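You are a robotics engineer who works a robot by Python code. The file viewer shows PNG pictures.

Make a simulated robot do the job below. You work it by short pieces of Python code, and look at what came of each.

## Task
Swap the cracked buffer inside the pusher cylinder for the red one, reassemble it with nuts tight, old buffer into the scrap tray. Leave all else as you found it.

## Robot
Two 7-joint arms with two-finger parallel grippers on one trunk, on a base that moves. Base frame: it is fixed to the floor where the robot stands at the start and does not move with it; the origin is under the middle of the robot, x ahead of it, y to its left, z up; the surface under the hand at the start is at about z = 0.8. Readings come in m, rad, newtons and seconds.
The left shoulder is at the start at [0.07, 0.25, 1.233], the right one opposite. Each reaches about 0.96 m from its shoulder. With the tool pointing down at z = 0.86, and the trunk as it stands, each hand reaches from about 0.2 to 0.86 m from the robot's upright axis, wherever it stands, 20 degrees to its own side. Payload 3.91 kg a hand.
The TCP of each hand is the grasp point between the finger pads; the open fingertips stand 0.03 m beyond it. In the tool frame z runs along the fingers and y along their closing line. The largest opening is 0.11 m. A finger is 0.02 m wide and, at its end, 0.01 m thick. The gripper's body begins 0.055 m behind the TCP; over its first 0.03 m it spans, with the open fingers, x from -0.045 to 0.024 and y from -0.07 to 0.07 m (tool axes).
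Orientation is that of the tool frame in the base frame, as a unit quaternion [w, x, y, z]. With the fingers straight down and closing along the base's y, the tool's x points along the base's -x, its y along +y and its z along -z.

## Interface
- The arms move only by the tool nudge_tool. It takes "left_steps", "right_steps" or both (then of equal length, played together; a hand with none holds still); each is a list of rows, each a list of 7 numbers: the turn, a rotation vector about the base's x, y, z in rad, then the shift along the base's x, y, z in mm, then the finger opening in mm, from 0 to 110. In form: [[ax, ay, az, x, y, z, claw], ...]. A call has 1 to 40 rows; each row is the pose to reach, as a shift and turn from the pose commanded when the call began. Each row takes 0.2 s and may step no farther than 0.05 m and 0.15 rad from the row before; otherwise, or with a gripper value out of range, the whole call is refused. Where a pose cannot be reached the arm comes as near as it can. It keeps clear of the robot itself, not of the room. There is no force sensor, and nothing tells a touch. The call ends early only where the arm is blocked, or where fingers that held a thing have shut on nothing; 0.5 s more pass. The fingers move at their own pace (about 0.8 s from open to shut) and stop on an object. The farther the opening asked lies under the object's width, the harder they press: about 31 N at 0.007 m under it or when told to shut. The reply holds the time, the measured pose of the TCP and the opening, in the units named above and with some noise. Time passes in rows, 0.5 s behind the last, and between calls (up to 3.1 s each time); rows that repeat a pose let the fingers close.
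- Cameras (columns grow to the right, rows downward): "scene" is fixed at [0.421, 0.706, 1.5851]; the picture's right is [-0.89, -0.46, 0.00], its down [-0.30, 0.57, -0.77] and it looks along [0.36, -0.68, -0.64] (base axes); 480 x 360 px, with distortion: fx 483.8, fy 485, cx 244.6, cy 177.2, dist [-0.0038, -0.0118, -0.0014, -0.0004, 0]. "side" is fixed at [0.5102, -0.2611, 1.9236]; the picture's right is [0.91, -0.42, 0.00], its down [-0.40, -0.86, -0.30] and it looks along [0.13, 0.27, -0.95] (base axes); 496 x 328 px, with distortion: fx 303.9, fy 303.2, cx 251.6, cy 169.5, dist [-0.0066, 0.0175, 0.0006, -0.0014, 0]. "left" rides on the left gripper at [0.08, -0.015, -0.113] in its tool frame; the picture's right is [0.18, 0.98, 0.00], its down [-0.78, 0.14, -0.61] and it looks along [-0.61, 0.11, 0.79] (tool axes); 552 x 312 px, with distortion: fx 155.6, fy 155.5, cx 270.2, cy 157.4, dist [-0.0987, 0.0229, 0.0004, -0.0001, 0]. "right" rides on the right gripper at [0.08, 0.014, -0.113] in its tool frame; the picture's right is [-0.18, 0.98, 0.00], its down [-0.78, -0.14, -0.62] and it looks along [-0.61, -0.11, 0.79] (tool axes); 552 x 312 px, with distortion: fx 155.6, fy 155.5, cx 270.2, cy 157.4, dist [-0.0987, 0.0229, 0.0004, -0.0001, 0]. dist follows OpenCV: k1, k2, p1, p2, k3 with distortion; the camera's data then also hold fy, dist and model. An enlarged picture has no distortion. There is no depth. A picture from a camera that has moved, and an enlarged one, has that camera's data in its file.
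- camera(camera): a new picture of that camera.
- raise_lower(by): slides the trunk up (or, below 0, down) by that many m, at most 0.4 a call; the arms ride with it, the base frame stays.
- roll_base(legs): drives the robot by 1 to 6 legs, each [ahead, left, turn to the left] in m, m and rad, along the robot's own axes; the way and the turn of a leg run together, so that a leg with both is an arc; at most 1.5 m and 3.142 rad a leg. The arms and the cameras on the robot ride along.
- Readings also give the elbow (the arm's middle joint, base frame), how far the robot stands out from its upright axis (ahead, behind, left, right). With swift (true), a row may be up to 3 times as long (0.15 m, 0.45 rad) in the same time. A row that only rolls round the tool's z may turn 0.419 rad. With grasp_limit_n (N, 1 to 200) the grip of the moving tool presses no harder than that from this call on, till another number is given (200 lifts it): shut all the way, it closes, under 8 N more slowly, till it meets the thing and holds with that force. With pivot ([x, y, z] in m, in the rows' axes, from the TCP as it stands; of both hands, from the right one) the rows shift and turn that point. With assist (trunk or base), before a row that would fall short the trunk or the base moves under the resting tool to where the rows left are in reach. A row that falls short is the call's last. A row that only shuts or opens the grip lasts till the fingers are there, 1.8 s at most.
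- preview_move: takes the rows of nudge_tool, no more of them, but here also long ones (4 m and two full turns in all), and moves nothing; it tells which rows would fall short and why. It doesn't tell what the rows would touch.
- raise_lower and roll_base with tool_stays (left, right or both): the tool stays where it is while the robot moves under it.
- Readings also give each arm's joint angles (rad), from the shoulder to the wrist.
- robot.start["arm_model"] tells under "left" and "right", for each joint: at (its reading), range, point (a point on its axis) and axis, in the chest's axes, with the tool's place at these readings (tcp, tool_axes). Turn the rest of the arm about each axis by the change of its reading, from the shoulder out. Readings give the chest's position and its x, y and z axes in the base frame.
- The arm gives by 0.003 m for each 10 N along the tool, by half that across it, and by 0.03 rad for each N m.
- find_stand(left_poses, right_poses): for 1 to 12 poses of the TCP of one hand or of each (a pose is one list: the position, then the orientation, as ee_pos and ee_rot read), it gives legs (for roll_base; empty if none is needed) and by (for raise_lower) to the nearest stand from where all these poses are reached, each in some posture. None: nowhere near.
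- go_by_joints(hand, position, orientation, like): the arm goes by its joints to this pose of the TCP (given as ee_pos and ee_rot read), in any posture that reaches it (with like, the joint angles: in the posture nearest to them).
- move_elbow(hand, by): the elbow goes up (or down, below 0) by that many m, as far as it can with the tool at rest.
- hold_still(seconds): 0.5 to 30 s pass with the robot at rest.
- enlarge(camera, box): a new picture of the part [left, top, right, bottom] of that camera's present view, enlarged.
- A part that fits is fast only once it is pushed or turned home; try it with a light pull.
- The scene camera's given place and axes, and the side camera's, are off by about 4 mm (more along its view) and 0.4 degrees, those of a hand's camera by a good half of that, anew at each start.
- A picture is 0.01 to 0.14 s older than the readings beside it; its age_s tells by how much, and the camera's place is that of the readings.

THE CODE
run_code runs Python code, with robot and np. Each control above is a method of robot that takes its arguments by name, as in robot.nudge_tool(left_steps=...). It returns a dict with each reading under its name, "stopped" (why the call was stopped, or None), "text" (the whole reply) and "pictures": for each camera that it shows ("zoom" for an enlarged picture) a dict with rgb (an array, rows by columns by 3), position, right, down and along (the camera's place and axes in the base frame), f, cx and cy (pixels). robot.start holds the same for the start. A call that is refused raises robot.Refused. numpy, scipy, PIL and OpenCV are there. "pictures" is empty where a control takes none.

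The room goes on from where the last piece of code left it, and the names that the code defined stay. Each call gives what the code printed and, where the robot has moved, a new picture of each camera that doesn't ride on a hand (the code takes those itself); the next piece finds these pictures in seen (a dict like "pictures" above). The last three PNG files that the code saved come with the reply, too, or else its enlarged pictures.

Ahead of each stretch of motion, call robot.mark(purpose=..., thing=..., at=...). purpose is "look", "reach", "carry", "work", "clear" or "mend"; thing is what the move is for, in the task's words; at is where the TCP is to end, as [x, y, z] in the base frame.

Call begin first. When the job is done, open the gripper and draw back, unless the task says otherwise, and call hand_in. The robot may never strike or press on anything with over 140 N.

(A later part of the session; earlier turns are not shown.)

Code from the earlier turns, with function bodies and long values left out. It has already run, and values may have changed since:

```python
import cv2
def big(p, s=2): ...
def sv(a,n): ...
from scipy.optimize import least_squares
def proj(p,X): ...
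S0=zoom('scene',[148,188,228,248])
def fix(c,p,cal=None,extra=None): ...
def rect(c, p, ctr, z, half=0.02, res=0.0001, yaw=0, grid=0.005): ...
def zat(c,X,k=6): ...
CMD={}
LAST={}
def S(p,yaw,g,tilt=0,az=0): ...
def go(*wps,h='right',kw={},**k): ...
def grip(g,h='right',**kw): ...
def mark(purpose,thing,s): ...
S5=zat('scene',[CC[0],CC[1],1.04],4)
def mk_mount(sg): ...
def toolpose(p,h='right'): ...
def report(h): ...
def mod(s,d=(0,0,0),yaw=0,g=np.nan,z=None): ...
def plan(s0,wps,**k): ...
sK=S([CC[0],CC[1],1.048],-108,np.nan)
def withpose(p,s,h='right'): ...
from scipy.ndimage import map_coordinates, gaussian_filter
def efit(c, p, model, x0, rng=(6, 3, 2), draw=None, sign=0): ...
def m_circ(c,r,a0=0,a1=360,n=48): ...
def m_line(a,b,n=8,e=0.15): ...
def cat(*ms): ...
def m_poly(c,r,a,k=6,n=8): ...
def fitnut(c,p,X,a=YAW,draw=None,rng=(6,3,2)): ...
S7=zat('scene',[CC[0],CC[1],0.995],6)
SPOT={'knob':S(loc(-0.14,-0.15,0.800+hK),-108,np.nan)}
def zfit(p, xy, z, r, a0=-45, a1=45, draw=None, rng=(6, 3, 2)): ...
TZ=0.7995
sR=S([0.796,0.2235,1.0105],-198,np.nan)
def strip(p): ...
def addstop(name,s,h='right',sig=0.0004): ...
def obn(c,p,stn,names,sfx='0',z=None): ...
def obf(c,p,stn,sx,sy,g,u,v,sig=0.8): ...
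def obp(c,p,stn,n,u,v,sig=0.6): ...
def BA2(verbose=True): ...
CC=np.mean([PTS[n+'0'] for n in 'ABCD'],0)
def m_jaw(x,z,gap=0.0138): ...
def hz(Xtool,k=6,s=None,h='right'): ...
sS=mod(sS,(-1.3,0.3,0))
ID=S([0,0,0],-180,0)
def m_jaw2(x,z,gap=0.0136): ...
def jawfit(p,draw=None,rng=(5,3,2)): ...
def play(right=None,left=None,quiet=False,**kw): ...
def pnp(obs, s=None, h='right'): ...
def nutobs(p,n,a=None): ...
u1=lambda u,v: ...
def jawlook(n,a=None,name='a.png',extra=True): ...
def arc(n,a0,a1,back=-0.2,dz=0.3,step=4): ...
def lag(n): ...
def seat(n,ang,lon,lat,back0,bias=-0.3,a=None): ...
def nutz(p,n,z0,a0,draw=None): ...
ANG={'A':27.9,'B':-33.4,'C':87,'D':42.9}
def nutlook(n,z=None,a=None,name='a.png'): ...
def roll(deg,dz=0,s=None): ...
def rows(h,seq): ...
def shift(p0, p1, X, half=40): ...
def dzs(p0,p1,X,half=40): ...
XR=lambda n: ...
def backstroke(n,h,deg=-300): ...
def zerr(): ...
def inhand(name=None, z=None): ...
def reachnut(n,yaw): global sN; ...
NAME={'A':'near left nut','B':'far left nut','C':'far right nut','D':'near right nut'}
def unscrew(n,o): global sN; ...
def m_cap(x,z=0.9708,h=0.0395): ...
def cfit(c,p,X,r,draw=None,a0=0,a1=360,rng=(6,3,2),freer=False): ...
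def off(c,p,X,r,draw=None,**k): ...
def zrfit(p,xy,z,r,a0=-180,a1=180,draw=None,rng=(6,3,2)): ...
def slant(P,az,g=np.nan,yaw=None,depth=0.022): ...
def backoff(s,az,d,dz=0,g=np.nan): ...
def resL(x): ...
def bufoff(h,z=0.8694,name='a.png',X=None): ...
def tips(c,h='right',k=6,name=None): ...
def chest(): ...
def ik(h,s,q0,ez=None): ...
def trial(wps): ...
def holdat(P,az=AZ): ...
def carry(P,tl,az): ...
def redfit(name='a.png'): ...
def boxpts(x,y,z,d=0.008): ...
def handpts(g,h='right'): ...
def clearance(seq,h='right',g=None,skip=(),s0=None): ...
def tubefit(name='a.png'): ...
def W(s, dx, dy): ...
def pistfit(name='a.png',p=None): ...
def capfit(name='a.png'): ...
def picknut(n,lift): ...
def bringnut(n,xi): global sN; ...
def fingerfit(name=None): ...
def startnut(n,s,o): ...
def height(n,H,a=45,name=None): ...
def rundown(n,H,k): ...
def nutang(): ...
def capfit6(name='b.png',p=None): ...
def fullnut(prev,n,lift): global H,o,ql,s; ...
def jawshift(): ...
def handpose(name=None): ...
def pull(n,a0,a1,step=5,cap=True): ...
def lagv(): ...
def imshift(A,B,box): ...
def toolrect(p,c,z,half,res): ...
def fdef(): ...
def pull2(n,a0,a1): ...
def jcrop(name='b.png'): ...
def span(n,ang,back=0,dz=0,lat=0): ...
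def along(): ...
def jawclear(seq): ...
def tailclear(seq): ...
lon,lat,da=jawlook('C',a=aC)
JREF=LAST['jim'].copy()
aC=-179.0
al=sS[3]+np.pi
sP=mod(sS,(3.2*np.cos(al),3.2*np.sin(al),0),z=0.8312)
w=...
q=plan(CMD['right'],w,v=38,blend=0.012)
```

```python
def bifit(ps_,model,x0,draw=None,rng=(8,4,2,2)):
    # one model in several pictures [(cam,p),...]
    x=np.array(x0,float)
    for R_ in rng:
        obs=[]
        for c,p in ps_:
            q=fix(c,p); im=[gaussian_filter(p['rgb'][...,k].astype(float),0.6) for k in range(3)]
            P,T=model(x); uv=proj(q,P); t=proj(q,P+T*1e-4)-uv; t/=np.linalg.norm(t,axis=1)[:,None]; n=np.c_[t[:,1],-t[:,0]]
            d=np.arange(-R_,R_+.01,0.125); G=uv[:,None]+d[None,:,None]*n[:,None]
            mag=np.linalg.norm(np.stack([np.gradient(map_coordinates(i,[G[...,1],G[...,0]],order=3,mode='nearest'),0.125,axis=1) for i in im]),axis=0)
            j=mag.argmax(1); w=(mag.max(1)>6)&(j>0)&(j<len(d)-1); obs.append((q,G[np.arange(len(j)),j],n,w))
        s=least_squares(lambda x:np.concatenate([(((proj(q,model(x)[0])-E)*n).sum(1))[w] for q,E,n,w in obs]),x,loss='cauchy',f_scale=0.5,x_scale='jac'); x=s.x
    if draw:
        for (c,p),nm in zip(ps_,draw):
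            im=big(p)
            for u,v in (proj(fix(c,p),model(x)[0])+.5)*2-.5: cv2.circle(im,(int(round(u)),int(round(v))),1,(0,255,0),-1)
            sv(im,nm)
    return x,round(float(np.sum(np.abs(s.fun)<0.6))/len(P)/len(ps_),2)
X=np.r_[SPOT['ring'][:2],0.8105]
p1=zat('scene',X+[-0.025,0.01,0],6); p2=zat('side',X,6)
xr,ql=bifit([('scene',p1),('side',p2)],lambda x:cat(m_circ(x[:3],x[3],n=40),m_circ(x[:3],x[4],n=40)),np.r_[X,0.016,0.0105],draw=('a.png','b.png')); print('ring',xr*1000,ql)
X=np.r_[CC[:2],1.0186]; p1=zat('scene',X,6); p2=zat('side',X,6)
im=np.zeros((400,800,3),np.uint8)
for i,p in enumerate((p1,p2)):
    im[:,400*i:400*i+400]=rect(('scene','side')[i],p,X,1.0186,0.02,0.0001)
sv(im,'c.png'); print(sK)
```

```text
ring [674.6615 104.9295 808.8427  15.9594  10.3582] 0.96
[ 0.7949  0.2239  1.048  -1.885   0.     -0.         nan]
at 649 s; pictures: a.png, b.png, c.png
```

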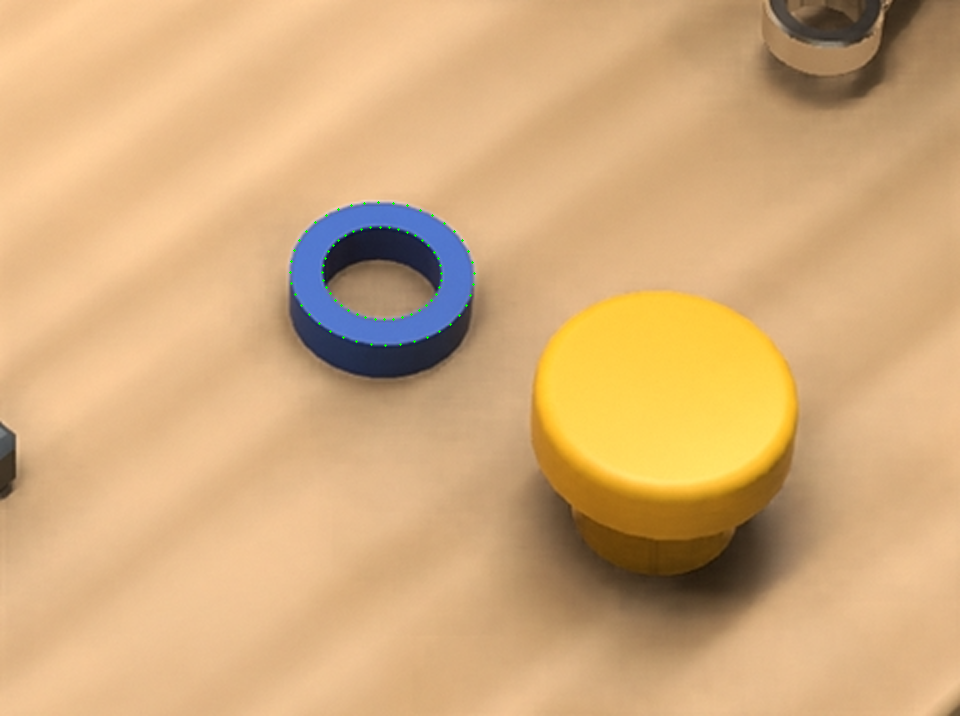

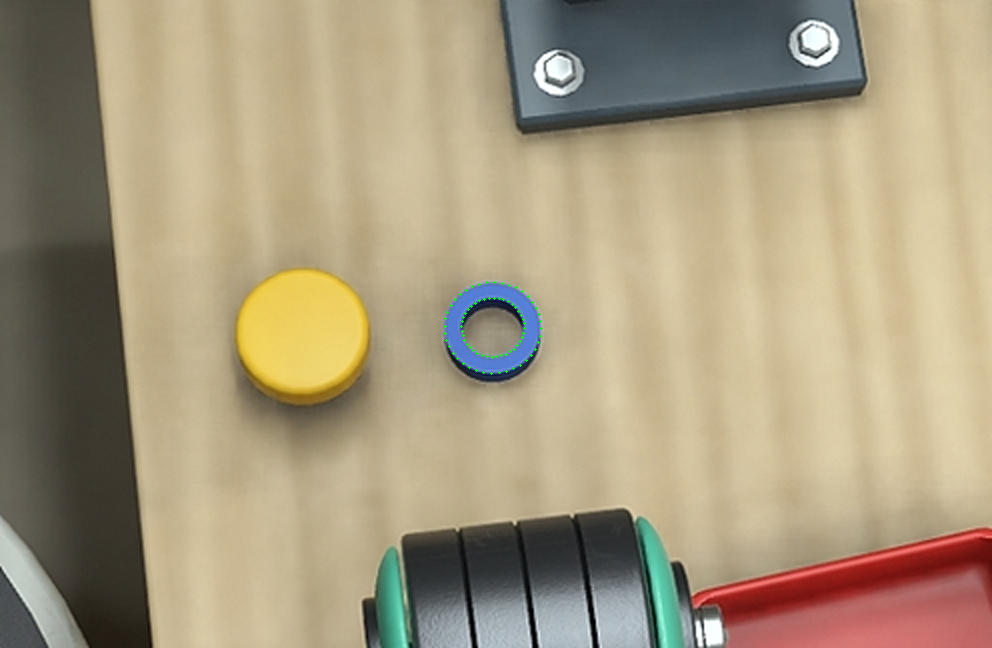

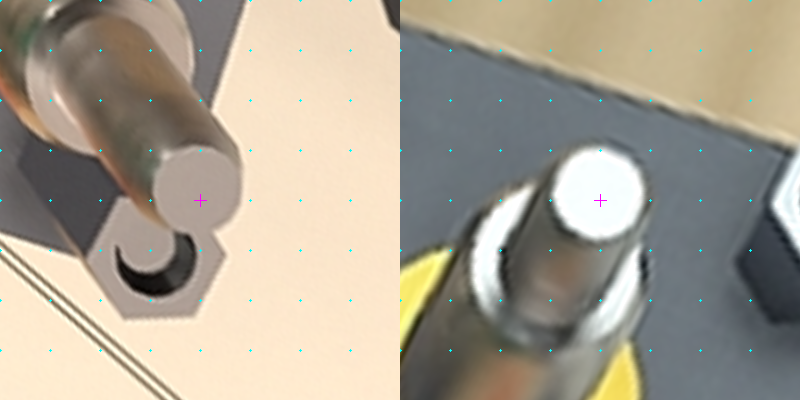

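```python
go(sP,v=3)
mark('clear','spanner',mod(sP,(0,0,25)))
grip(26)
sRg=S([xr[0]+0.0004,xr[1],0.8315],-198,46)
mark('reach','blue ring',sRg)
q=plan(CMD['right'],[(mod(sP,(0,0,22),g=26),14),mod(sRg,(-8,-25,48),yaw=-12,g=46),(mod(sRg,(0,0,30),g=46),25),(mod(sRg,(0,0,13),g=46),10)],blend=0.012)
print(clearance(q))
play(right=q)
p=hz([0,0,0.036],4); im=big(p); print(off('right',p,xr[:3],0.01596,im),off('right',p,xr[:3],0.01036,im)); sv(im,'a.png')
sv(big(zat('scene',sP[:3]+[0,0,-0.02],3)),'b.png')
```

```text
t649.8 r pos[ 0.6144 -0.053   0.8301] yaw-282.6 err(read)[-1.8 -0.7 -0.5] err(cam)[ 0.4  0.5 -1.1] mrad[-3.2 -2.2  3.5] g12.6 q7 -0.093 
t650.7 r pos[ 0.6134 -0.0542  0.8302] yaw-282.6 err(read)[-2.1 -0.7 -0.8] err(cam)[-0.7 -0.7 -1. ] mrad[-3.   0.7 -4.5] g26.8 q7 -0.093 
{}
t654.2 r pos[0.6758 0.105  0.843 ] yaw-197.8 err(read)[-0.2 -0.4 -1.1] err(cam)[ 0.7  0.  -1.5] mrad[ 3.8 -0.7  3.4] g45.7 q7 -1.335 
(array([-1.03, -0.59]), 0.94) (array([-1.04, -0.53]), 0.96)
at 654 s; pictures: scene, side, a.png, b.png
```

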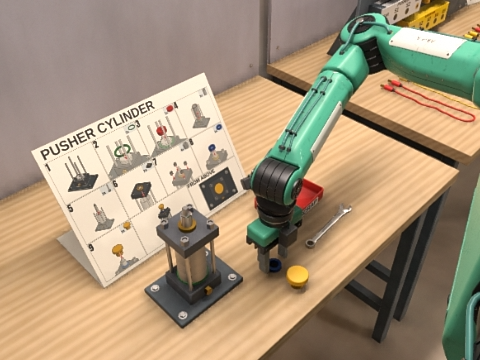

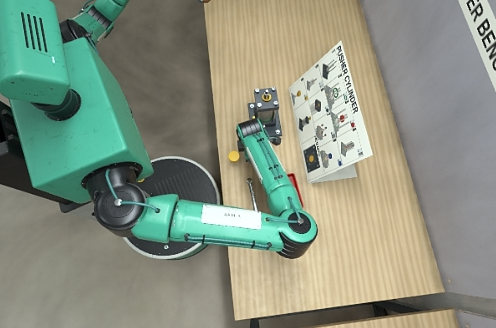

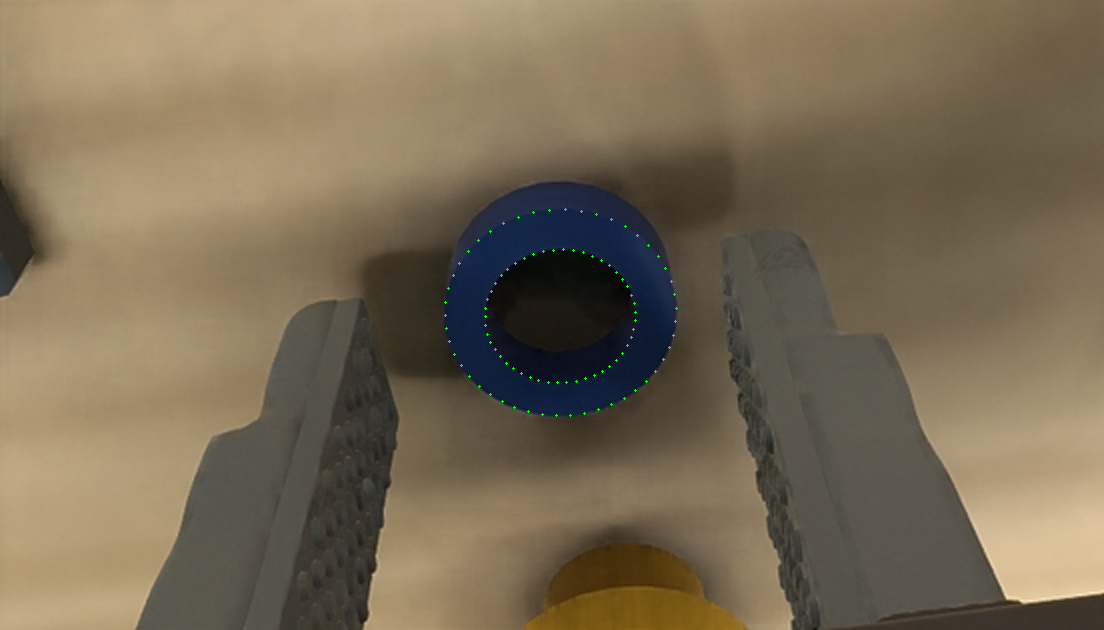

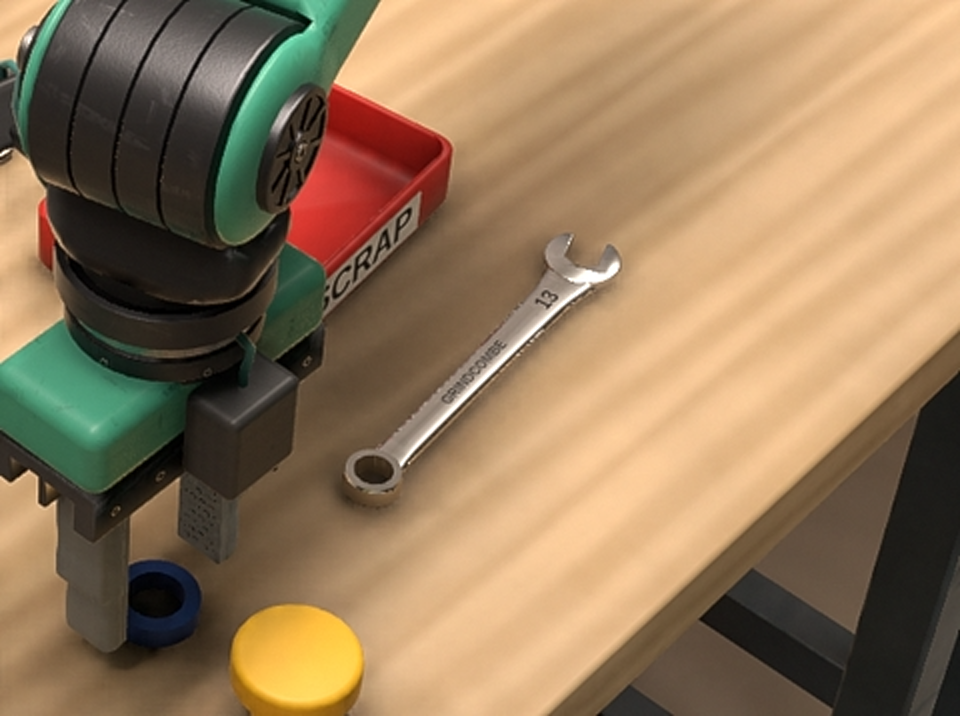

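```python
sRg=mod(sRg,(-0.7,-0.7,0),g=44)
go((mod(sRg,(0,0,3),g=44),7),(sRg,3)); grip(0)
def ringfit(name='a.png',z=None):
    p=hz([0,0,0.025],4); im=big(p); q=withpose(p,ID)
    x,ql=efit('right',q,lambda x:cat(m_circ(x[:3],0.01596,n=40),m_circ(x[:3],0.01036,n=40)),[0,0,-0.0217],rng=(8,4,2),draw=im); print('ring in hand',np.round(x*1000,2),ql)
    sv(im,name); return x,p,im
xh,_,_=ringfit()
```

```text
t655.1 r pos[0.6755 0.1044 0.8315] yaw-197.9 err(read)[-1.5 -0.9 -1.3] err(cam)[ 1.1  0.1 -0. ] mrad[ 1.6 -2.   3.3] g45.7 q7 -1.333 
t655.9 r pos[0.6739 0.1044 0.8318] yaw-197.9 err(read)[-1.6 -0.6 -1.2] err(cam)[-0.5  0.2  0.3] mrad[ 2.5 -0.2 -2.5] g30.9 q7 -1.328 
ring in hand [  0.41   0.   -21.56] 0.75
at 656 s; pictures: scene, side, a.png
```

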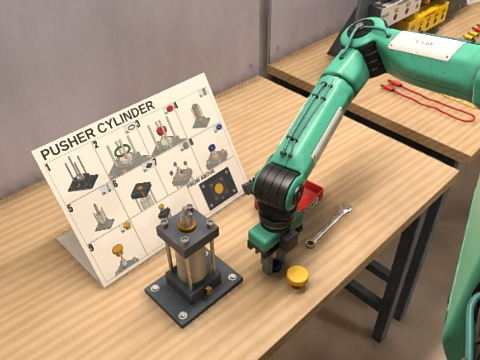

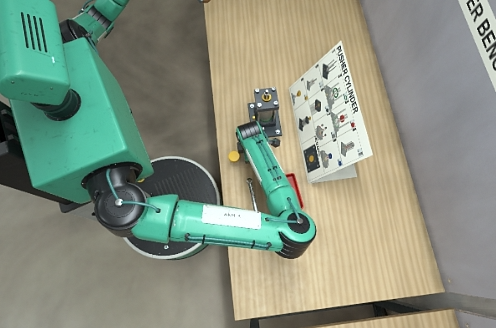

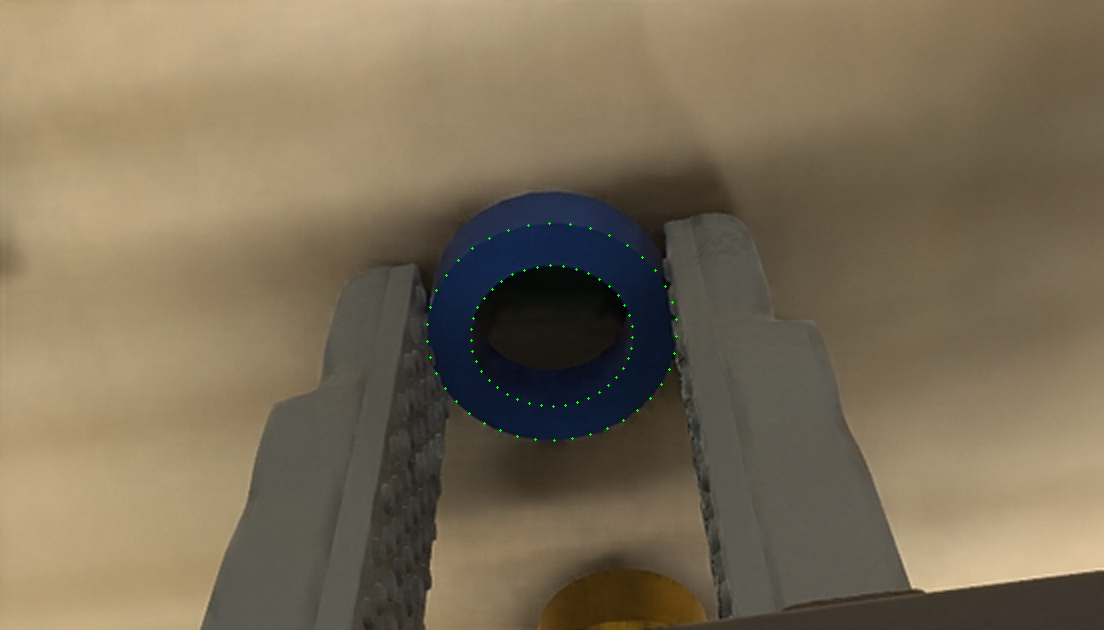

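```python
ROD=CC[:2]+[-0.0002,0.0008]
sRh=S([ROD[0],ROD[1],1.0112],-198,np.nan)
q=plan(CMD['right'],[(mod(sRg,(0,0,25)),18),mod(sRg,(25,25,200)),mod(sRh,(-35,-35,66)),(mod(sRh,(0,0,60)),28),(mod(sRh,(0,0,46)),8),(mod(sRh,(0,0,30)),5)],blend=0.015)
print(len(q),clearance(q[:-7],g=31)); print(np.round((np.array(q)[:,:3]-sRh[:3])*1000))
mark('carry','blue ring onto the piston rod',sRh)
play(right=q)
xh,p,im=ringfit()
xs,ql=efit('right',withpose(p,ID),lambda x:m_circ([x[0],x[1],1.0186-CMD['right'][2]+0.001],x[2],n=40),[0,0,0.0045],rng=(8,4,2),draw=im); print('stub',xs*1000,ql); sv(im,'a.png')
ps=zat('scene',np.r_[ROD,1.01],6); im=big(ps); print(zrfit(ps,ROD,1.0186,0.0104,draw=im),zrfit(ps,ROD,1.0186,0.0045,draw=im)); sv(im,'b.png')
```

```text
16 {'piston': (30, 'fingers')}
[[-120. -121. -173.]
 [-119. -120. -154.]
 [-115. -116. -122.]
 [-110. -110.  -84.]
 [-104. -105.  -46.]
 [ -99. -100.   -8.]
 [ -87.  -88.   26.]
 [ -63.  -64.   44.]
 [ -39.  -39.   62.]
 [ -18.  -18.   63.]
 [  -2.   -2.   60.]
 [   0.    0.   51.]
 [   0.    0.   44.]
 [   0.    0.   39.]
 [   0.    0.   34.]
 [   0.    0.   30.]]
t660.1 r pos[0.795  0.224  1.0414] yaw-197.9 err(read)[-1.4  0.4 -0.9] err(cam)[ 1.  -0.7  0.2] mrad[ 2.5 -1.7  0.5] g30.9 q7 -1.506 
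ring in hand [  0.43   0.05 -21.64] 0.89
stub [ 0.5784 -0.6782  4.9647] 0.47
(array([0.0007, 1.0195, 0.0104]), 0.62) (array([-0.    ,  1.0185,  0.0045]), 0.92)
at 660 s; pictures: scene, side, a.png, b.png
```

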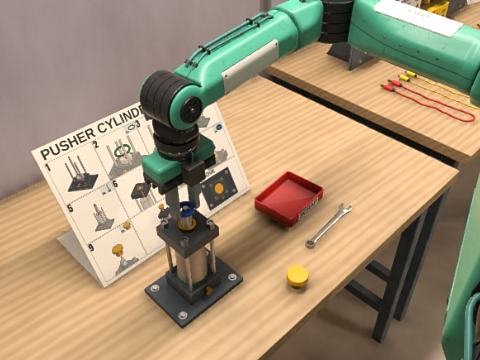

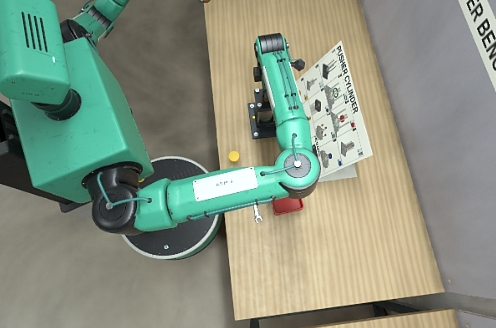

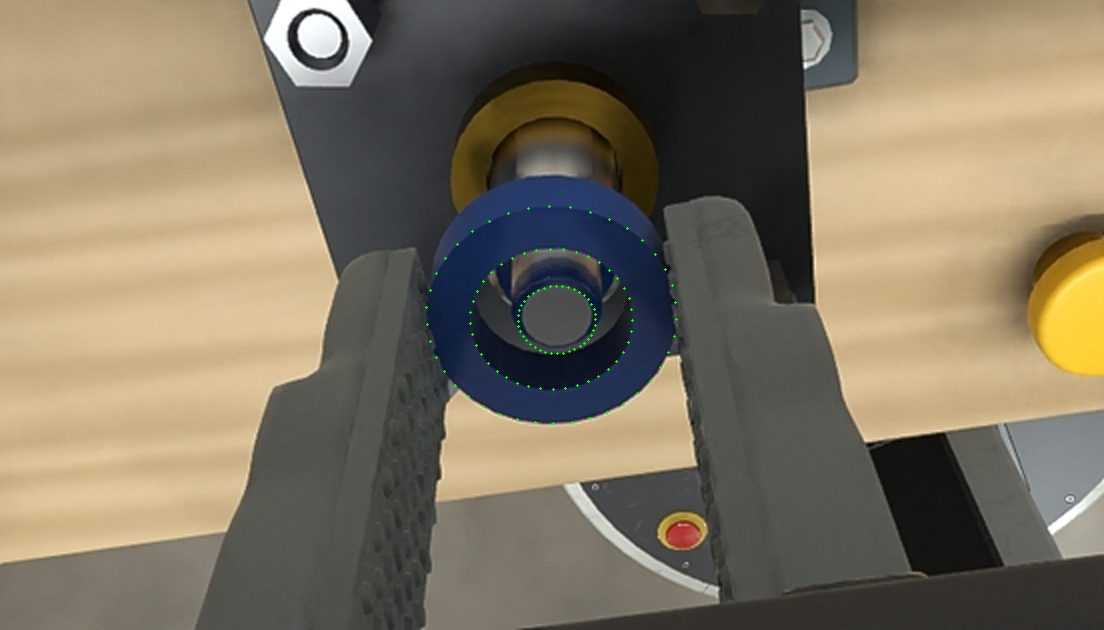

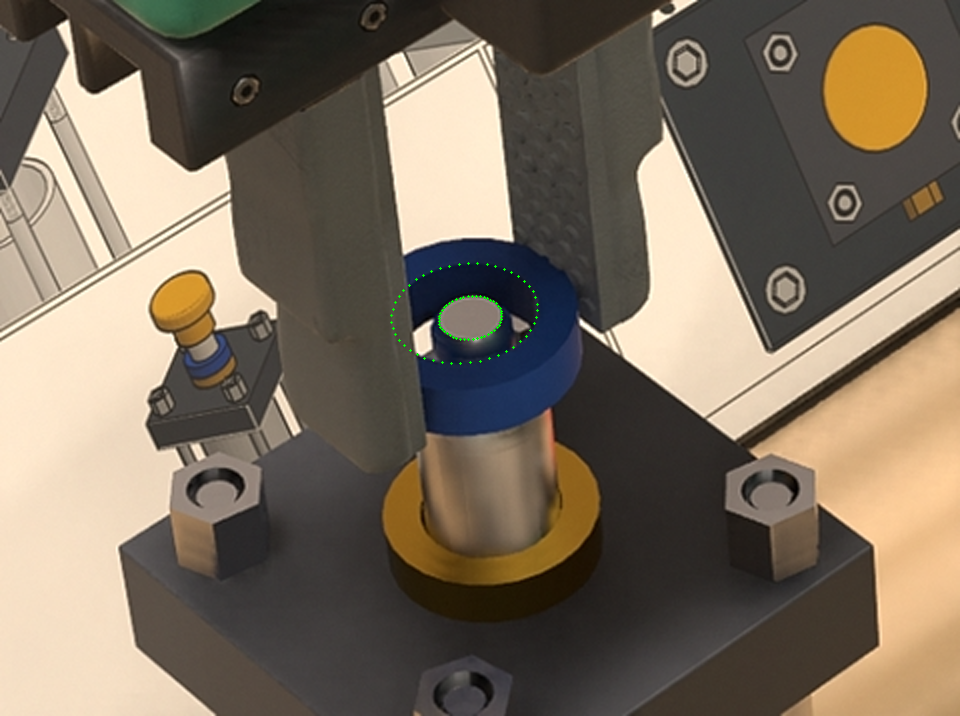

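```python
sRh=mod(sRh,(-0.37,-0.68,0))
go((mod(sRh,(0,0,28)),3),(mod(sRh,(0,0,19.5)),3),blend=0); print(zerr())
x2,_,_=ringfit()
assert zerr()<0.9 and abs(x2[2]-xh[2])<0.001
go((mod(sRh,(0,0,4)),6),(mod(sRh,(0,0,-0.3)),2.5),blend=0); print(zerr())
ps=zat('scene',np.r_[ROD,0.99],6); im=big(ps); print(zfit(ps,ROD,0.9883,0.016,-30,80,draw=im)); sv(im,'b.png'); ringfit()
X=np.r_[SPOT['knob'][:2],0.828]; p1=zat('scene',X,6); p2=zat('side',X,6)
im=np.zeros((600,1200,3),np.uint8)
for i,p in enumerate((p1,p2)): im[:,600*i:600*i+600]=rect(('scene','side')[i],p,X,0.8285,0.03,0.0001)
sv(im,'c.png')
```

```text
t661.3 r pos[0.7947 0.2245 1.0293] yaw-197.7 err(read)[-0.1 -0.8 -0.9] err(cam)[ 1.   0.4 -1.4] mrad[ 4.4 -2.7 -0.9] g30.9 q7 -1.504 
-1.1314021732269364
ring in hand [  0.43   0.05 -21.62] 0.78
t662.8 r pos[0.7937 0.2237 1.0112] yaw-197.8 err(read)[-2.4 -0.7 -1. ] err(cam)[ 0.  -0.4  0.3] mrad[ 3.6 -0.8  0.2] g30.9 q7 -1.503 
-0.3575736921315187
(array([-0.0003,  0.9897]), 0.85)
ring in hand [  0.45   0.05 -21.53] 0.42
at 663 s; pictures: scene, side, b.png, a.png, c.png
```

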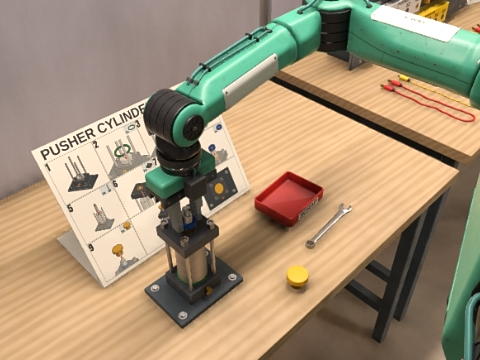

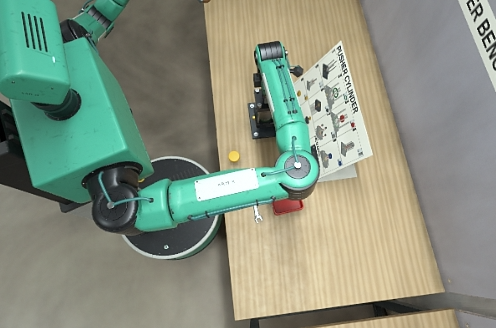

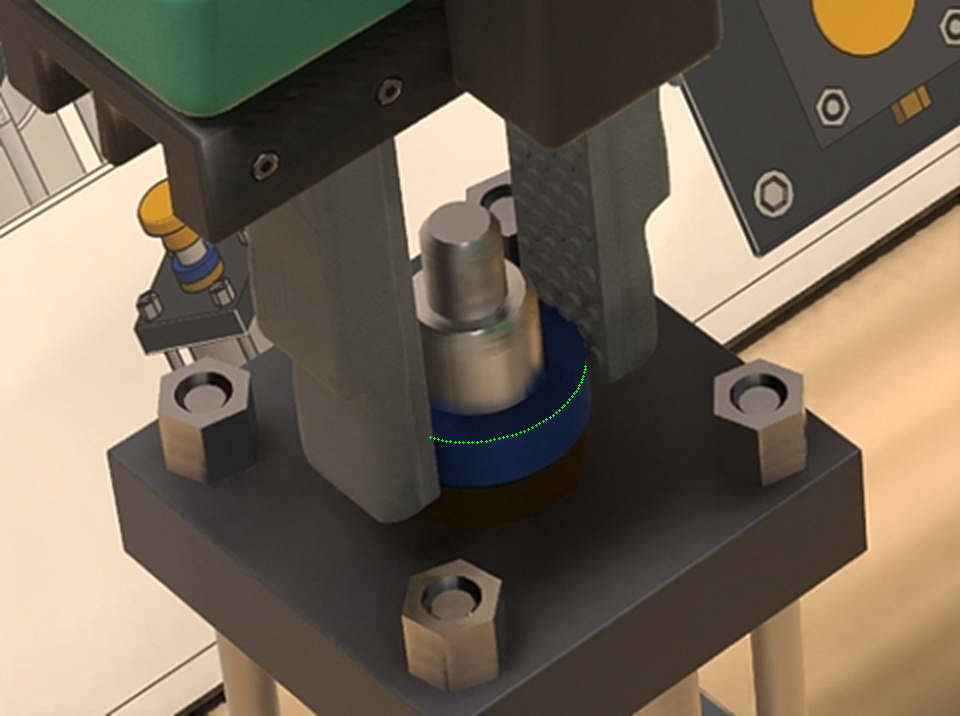

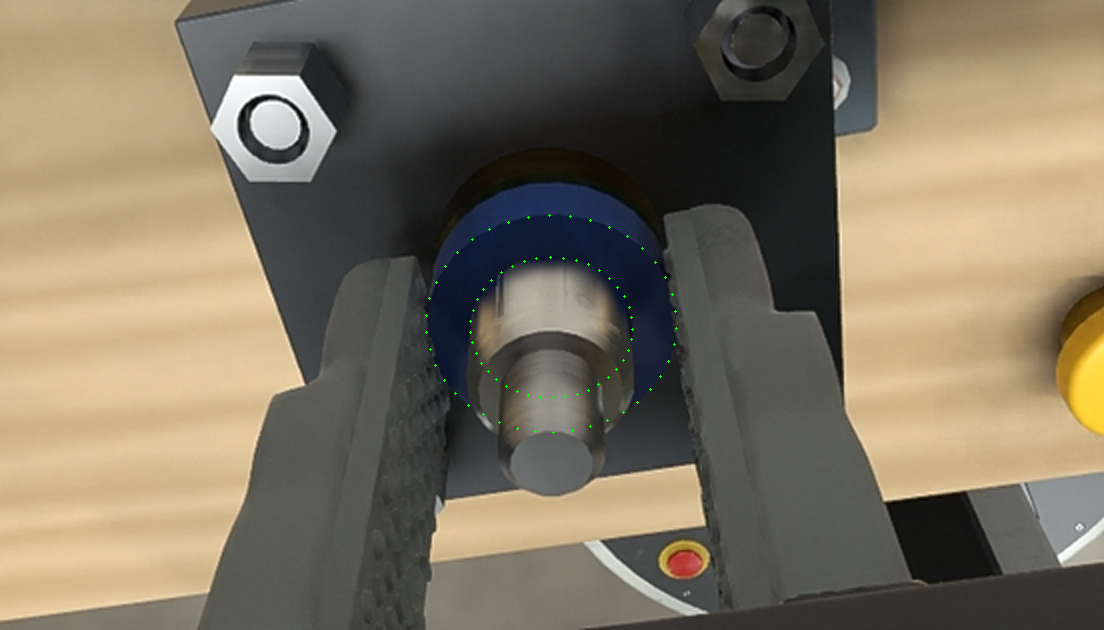

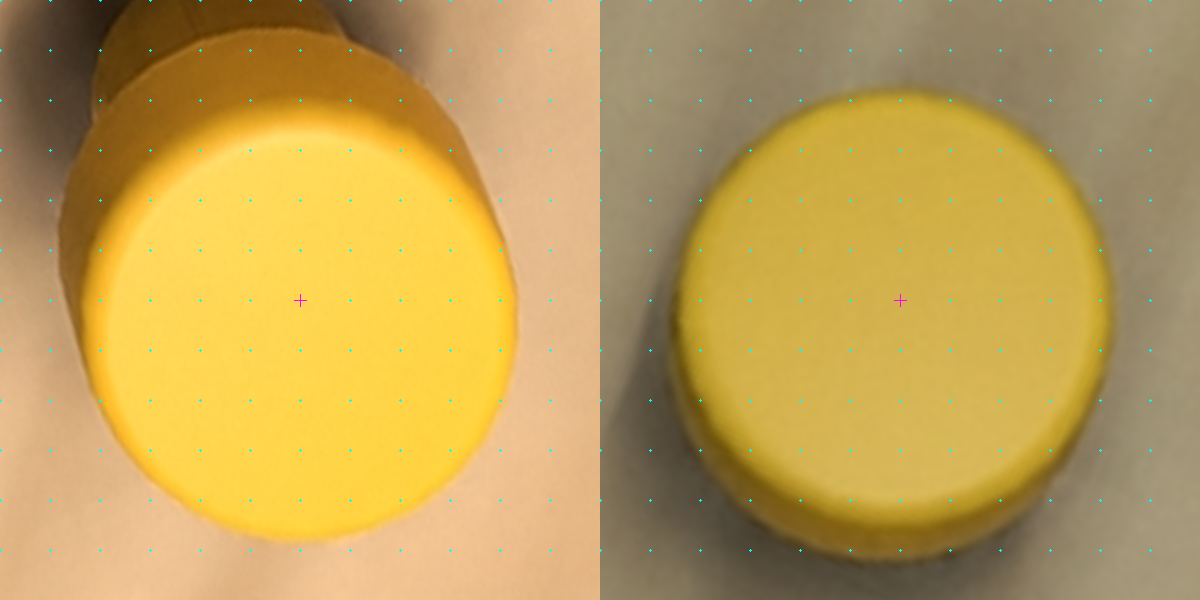

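```python
sKg=S([0.6152,0.1233,0.8425],-198,56)
c=CMD['right']
mark('clear','blue ring',mod(c,(0,0,50)))
grip(42)
mark('reach','knob',sKg)
q=plan(CMD['right'],[(mod(c,(0,0,50),g=46),22),mod(c,(-55,-30,52),g=52),mod(sKg,(35,20,170),g=56),mod(sKg,(0,0,70),g=56),(mod(sKg,(0,0,26),g=56),20)],blend=0.02)
print(clearance(q[3:],s0=q[2],skip=('knob',)))
play(right=q)
def m_knob(x,cam,parts='hbs'):
    # x: centre of the knob's foot; outline as seen from cam
    d=cam[:2]-x[:2]; az=np.degrees(np.arctan2(d[1],d[0])); e=np.array([-d[1],d[0],0])/np.linalg.norm(d); o=np.array(x[:3]); Z=np.array([0,0,1.])
    out=[]
    if 'h' in parts: out+=[m_circ(o+Z*KN[0],KN[1],az+110,az+250,24),m_circ(o+Z*KN[2],KN[3],az-80,az+80,24)]
    if 'b' in parts: out+=[m_circ(o,KN[4],az-55,az+55,24)]
    return cat(*out)
KN=np.array([0.0295,0.0208,0.0175,0.0217,0.0145])
p=hz([0,0,0.045],3.5); im=big(p); Xk=np.r_[sKg[:2],TZ]
xk,ql=efit('right',p,lambda x:m_knob(np.r_[x,TZ+0.001],p['position']),Xk[:2],rng=(8,4,2),draw=im); print((xk-Xk[:2])*1000,ql); sv(im,'a.png')
ps=zat('scene',np.r_[ROD,0.99],6); im=big(ps); print(zfit(ps,ROD,0.9883,0.016,-80,80,draw=im),zrfit(ps,ROD,1.0186,0.0045,draw=im)); sv(im,'b.png')
im=big(S7); print(zfit(S7,CC[:2],0.9883,0.016,-60,60,draw=im)); sv(im,'c.png')
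```

```text
t663.3 r pos[0.7931 0.2238 1.0111] yaw-197.8 err(read)[-1.9 -0.8 -1.2] err(cam)[-0.6 -0.3  0.2] mrad[ 3.4 -1.7  1.2] g41.7 q7 -1.501 
{'piston': (11, 'fingers')}
t666.4 r pos[0.615  0.123  0.8679] yaw-197.9 err(read)[-0.6  0.1 -1.2] err(cam)[-0.2 -0.3 -0.6] mrad[ 1.1  4.9 -0. ] g55.8 q7 -1.14 
[0.2355 0.0849] 0.17
(array([-0.0002,  0.9885]), 1.0) (array([-0.    ,  1.0184,  0.0045]), 0.79)
(array([0.0006, 0.9891]), 1.0)
at 666 s; pictures: scene, side, a.png, b.png, c.png
```

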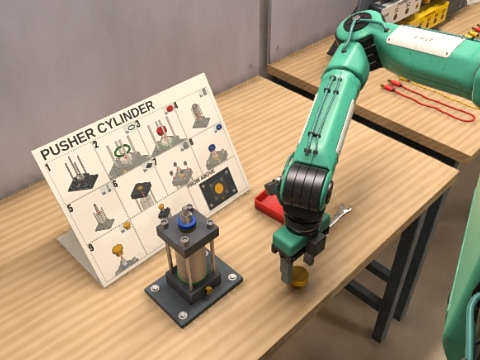

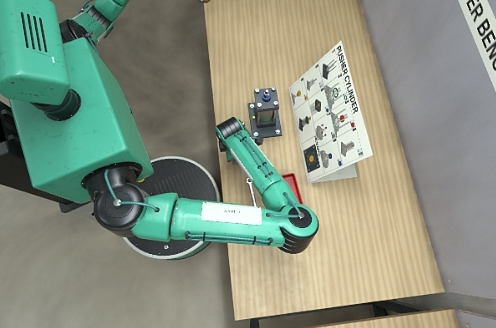

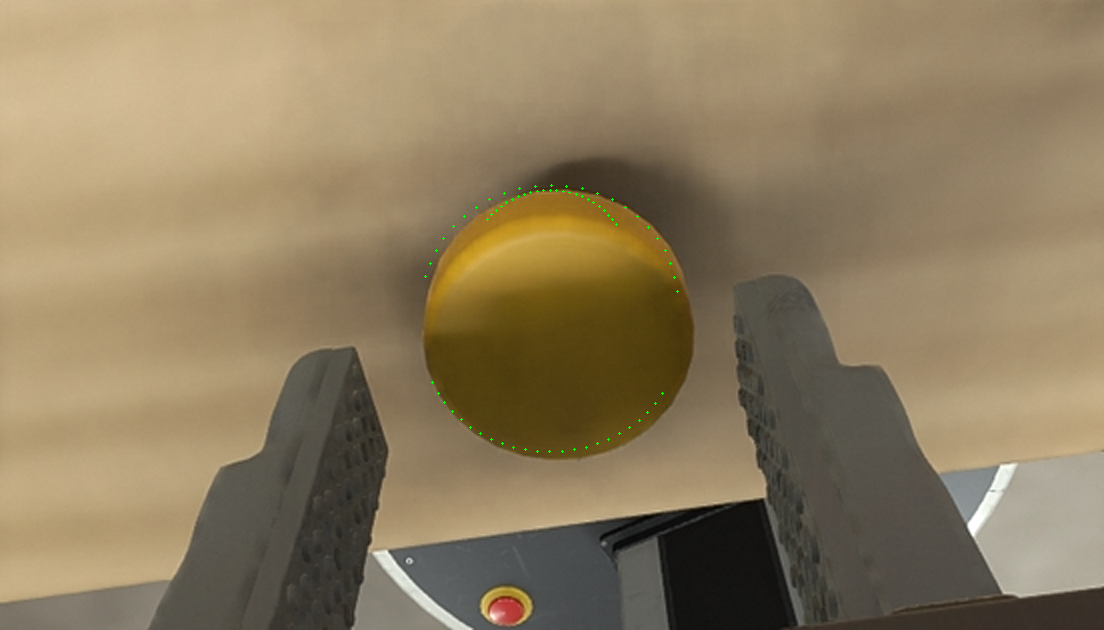

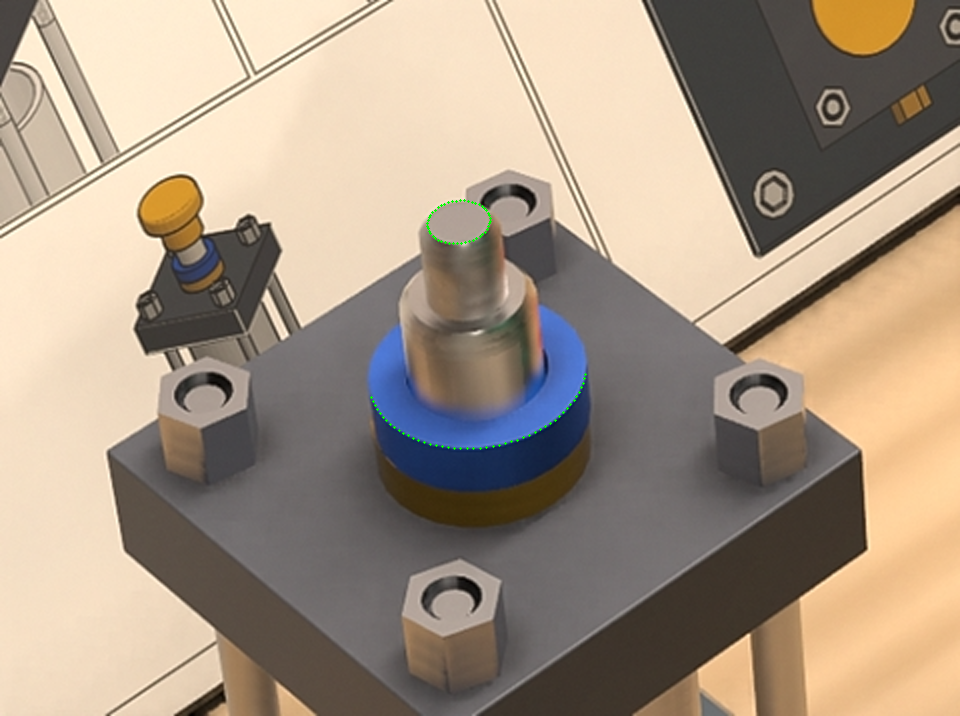

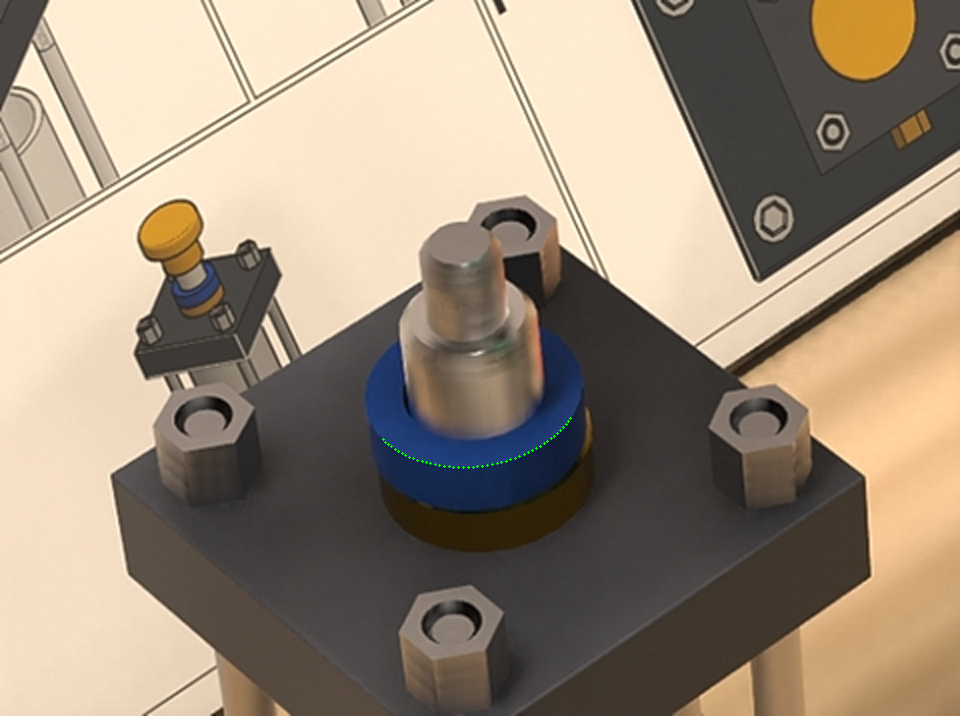

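```python
def multifit(obsl,x0,rng=(8,4,2,2),draw=None):
    x=np.array(x0,float)
    for R_ in rng:
        obs=[]
        for c,p,model in obsl:
            q=fix(c,p); im=[gaussian_filter(p['rgb'][...,k].astype(float),0.6) for k in range(3)]
            P,T=model(x); uv=proj(q,P); t=proj(q,P+T*1e-4)-uv; t/=np.linalg.norm(t,axis=1)[:,None]; n=np.c_[t[:,1],-t[:,0]]
            d=np.arange(-R_,R_+.01,0.125); G=uv[:,None]+d[None,:,None]*n[:,None]
            mag=np.linalg.norm(np.stack([np.gradient(map_coordinates(i,[G[...,1],G[...,0]],order=3,mode='nearest'),0.125,axis=1) for i in im]),axis=0)
            j=mag.argmax(1); w=(mag.max(1)>5)&(j>0)&(j<len(d)-1); obs.append((q,G[np.arange(len(j)),j],n,w,model))
        s=least_squares(lambda x:np.concatenate([(((proj(q,m(x)[0])-E)*n).sum(1))[w] for q,E,n,w,m in obs]),x,loss='cauchy',f_scale=0.5,x_scale='jac'); x=s.x
    if draw:
        for (c,p,m),nm in zip(obsl,draw):
            im=big(p)
            for u,v in (proj(fix(c,p),m(x)[0])+.5)*2-.5: cv2.circle(im,(int(round(u)),int(round(v))),1,(0,255,0),-1)
            if nm: sv(im,nm)
    return x,round(float(np.sum(np.abs(s.fun)<0.7))/sum(len(o[3]) for o in obs),2)
def m_knob(x,cam,K=None,parts='thb'):
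    K=KN if K is None else K
    d=cam[:2]-x[:2]; az=np.degrees(np.arctan2(d[1],d[0])); o=np.array(x[:3]); Z=np.array([0,0,1.]); out=[]
    if 't' in parts: out+=[m_circ(o+Z*K[0],K[1],az+105,az+255,30)]
    if 'h' in parts: out+=[m_circ(o+Z*K[2],K[3],az-75,az+75,30)]
    if 'b' in parts: out+=[m_circ(o,K[4],az-65,az+65,24)]
    return cat(*out)
cS=fix('scene',p1)['position']; cD=fix('side',p2)['position']; pk=p
x,ql=multifit([('scene',p1,lambda x:m_knob(np.r_[x[:2],TZ],cS,x[2:])),('side',p2,lambda x:m_knob(np.r_[x[:2],TZ],cD,x[2:],'th'))],np.r_[sKg[:2],KN],draw=('b.png',None)); print(x*1000,ql); KN=x[2:]; Xk=np.r_[x[:2],TZ]
xk,ql=multifit([('right',pk,lambda x:m_knob(np.r_[x,TZ+0.001],pk['position'],parts='th'))],Xk[:2]-0.0007,draw=('a.png',)); print((xk-sKg[:2])*1000,ql)
def knobz(p,z0,xy=None,parts='thb',name=None):
    xy=ROD if xy is None else xy; d=cS[:2]-xy; d/=np.linalg.norm(d)
    best=max((multifit([('scene',p,lambda x:m_knob(np.array([xy[0]+x[0]*d[1],xy[1]-x[0]*d[0],x[1]]),cS,parts=parts))],[0,z0+dz],rng=(5,3,2)) for dz in (0,0.0015,-0.0015)),key=lambda r:r[1])
    x,ql=multifit([('scene',p,lambda x:m_knob(np.array([xy[0]+x[0]*d[1],xy[1]-x[0]*d[0],x[1]]),cS,parts=parts))],best[0],rng=(2,),draw=(name,)); print('knob: side %.2f foot z %.2f q'%(x[0]*1000,x[1]*1000),ql); return x
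knobz(S0,1.004,name='c.png'); knobz(S5,1.004); print(zrfit(S7,ROD,1.0186,0.0045))
```

```text
[615.1366 123.1034  30.7244  21.3459  19.7444  21.7704  13.9064] 0.9
[-0.49   -1.0212] 0.98
knob: side -0.37 foot z 1004.87 q 0.98
knob: side -0.34 foot z 1004.95 q 0.87
(array([-0.0001,  1.0192,  0.0045]), 0.62)
at 666 s; pictures: b.png, a.png, c.png
```

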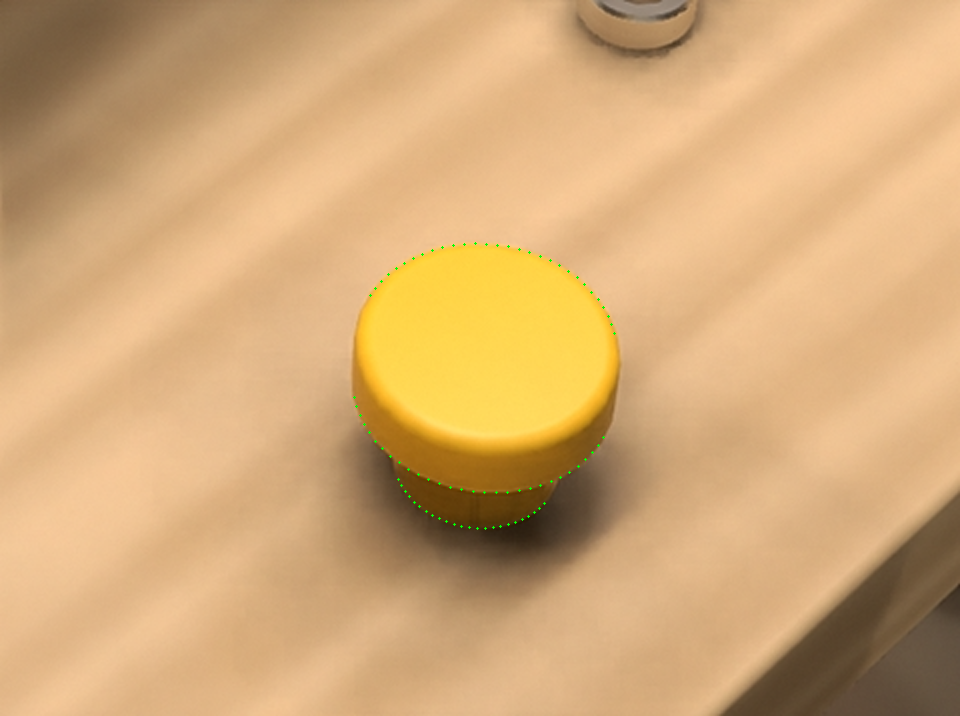

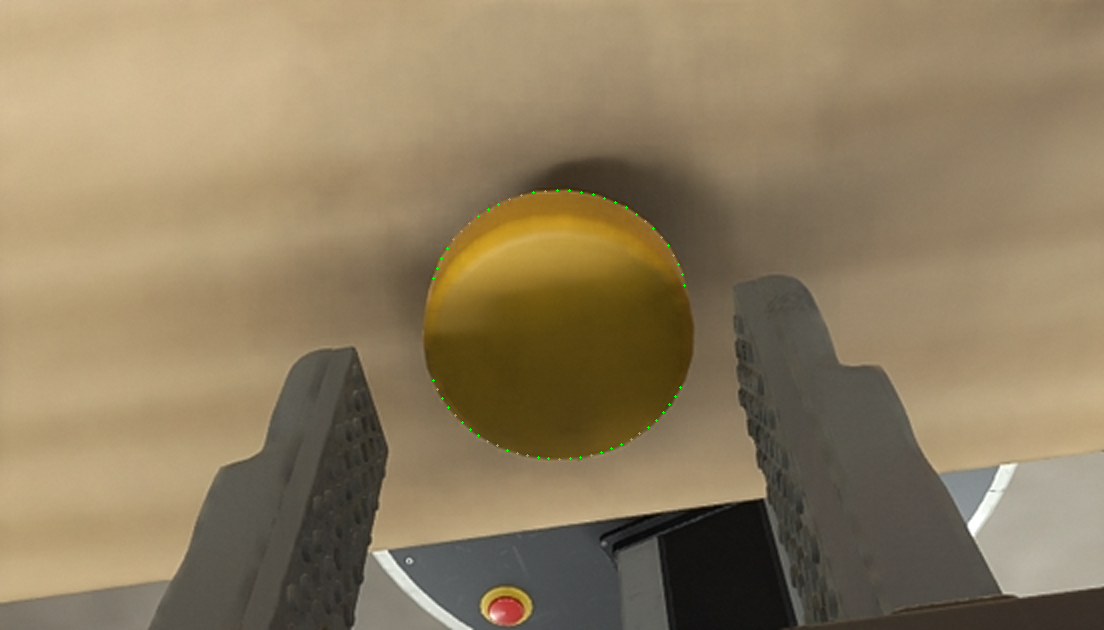

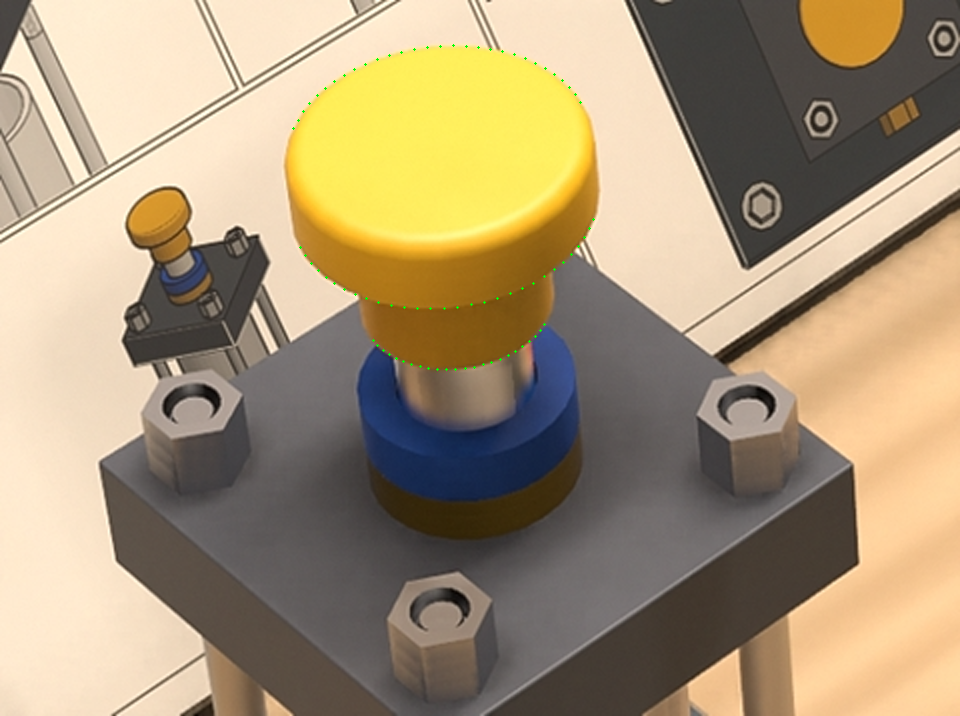

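```python
sKg=mod(sKg,(-0.4,-0.9,0),z=0.8405,g=56)
go((mod(sKg,(0,0,4),g=56),12),(sKg,4)); grip(0)
def knobhand(name='a.png',z=-0.040):
    p=withpose(hz([0,0,0.02],3.5),ID)
    x,ql=multifit([('right',p,lambda x:m_knob(x,p['position'],parts='th'))],[0,0,z],draw=(name,))
    x2,q2=multifit([('right',p,lambda x:m_knob(np.r_[x,z],p['position'],parts='th'))],x[:2])
    print('knob in hand',np.round(x*1000,2),ql,'fixed z',np.round(x2*1000,2),q2); return x2
kh=knobhand(); knobz(zat('scene',Xk+[0,0,0.02],6),TZ,Xk[:2],name='b.png')
```

```text
t667.4 r pos[0.6154 0.1213 0.8405] yaw-197.9 err(read)[-0.5 -1.4 -0.7] err(cam)[ 0.6 -1.1 -0. ] mrad[2.6 4.1 0.3] g55.8 q7 -1.143 
t668.7 r pos[0.6159 0.122  0.841 ] yaw-197.9 err(read)[-0.2 -1.  -0.9] err(cam)[ 1.1 -0.4  0.5] mrad[2.5 4.2 3.1] g42.1 q7 -1.145 
knob in hand [  0.7    0.01 -39.85] 0.93 fixed z [0.61 0.02] 0.93
knob: side 0.01 foot z 800.04 q 0.52
at 669 s; pictures: scene, side, a.png, b.png
```

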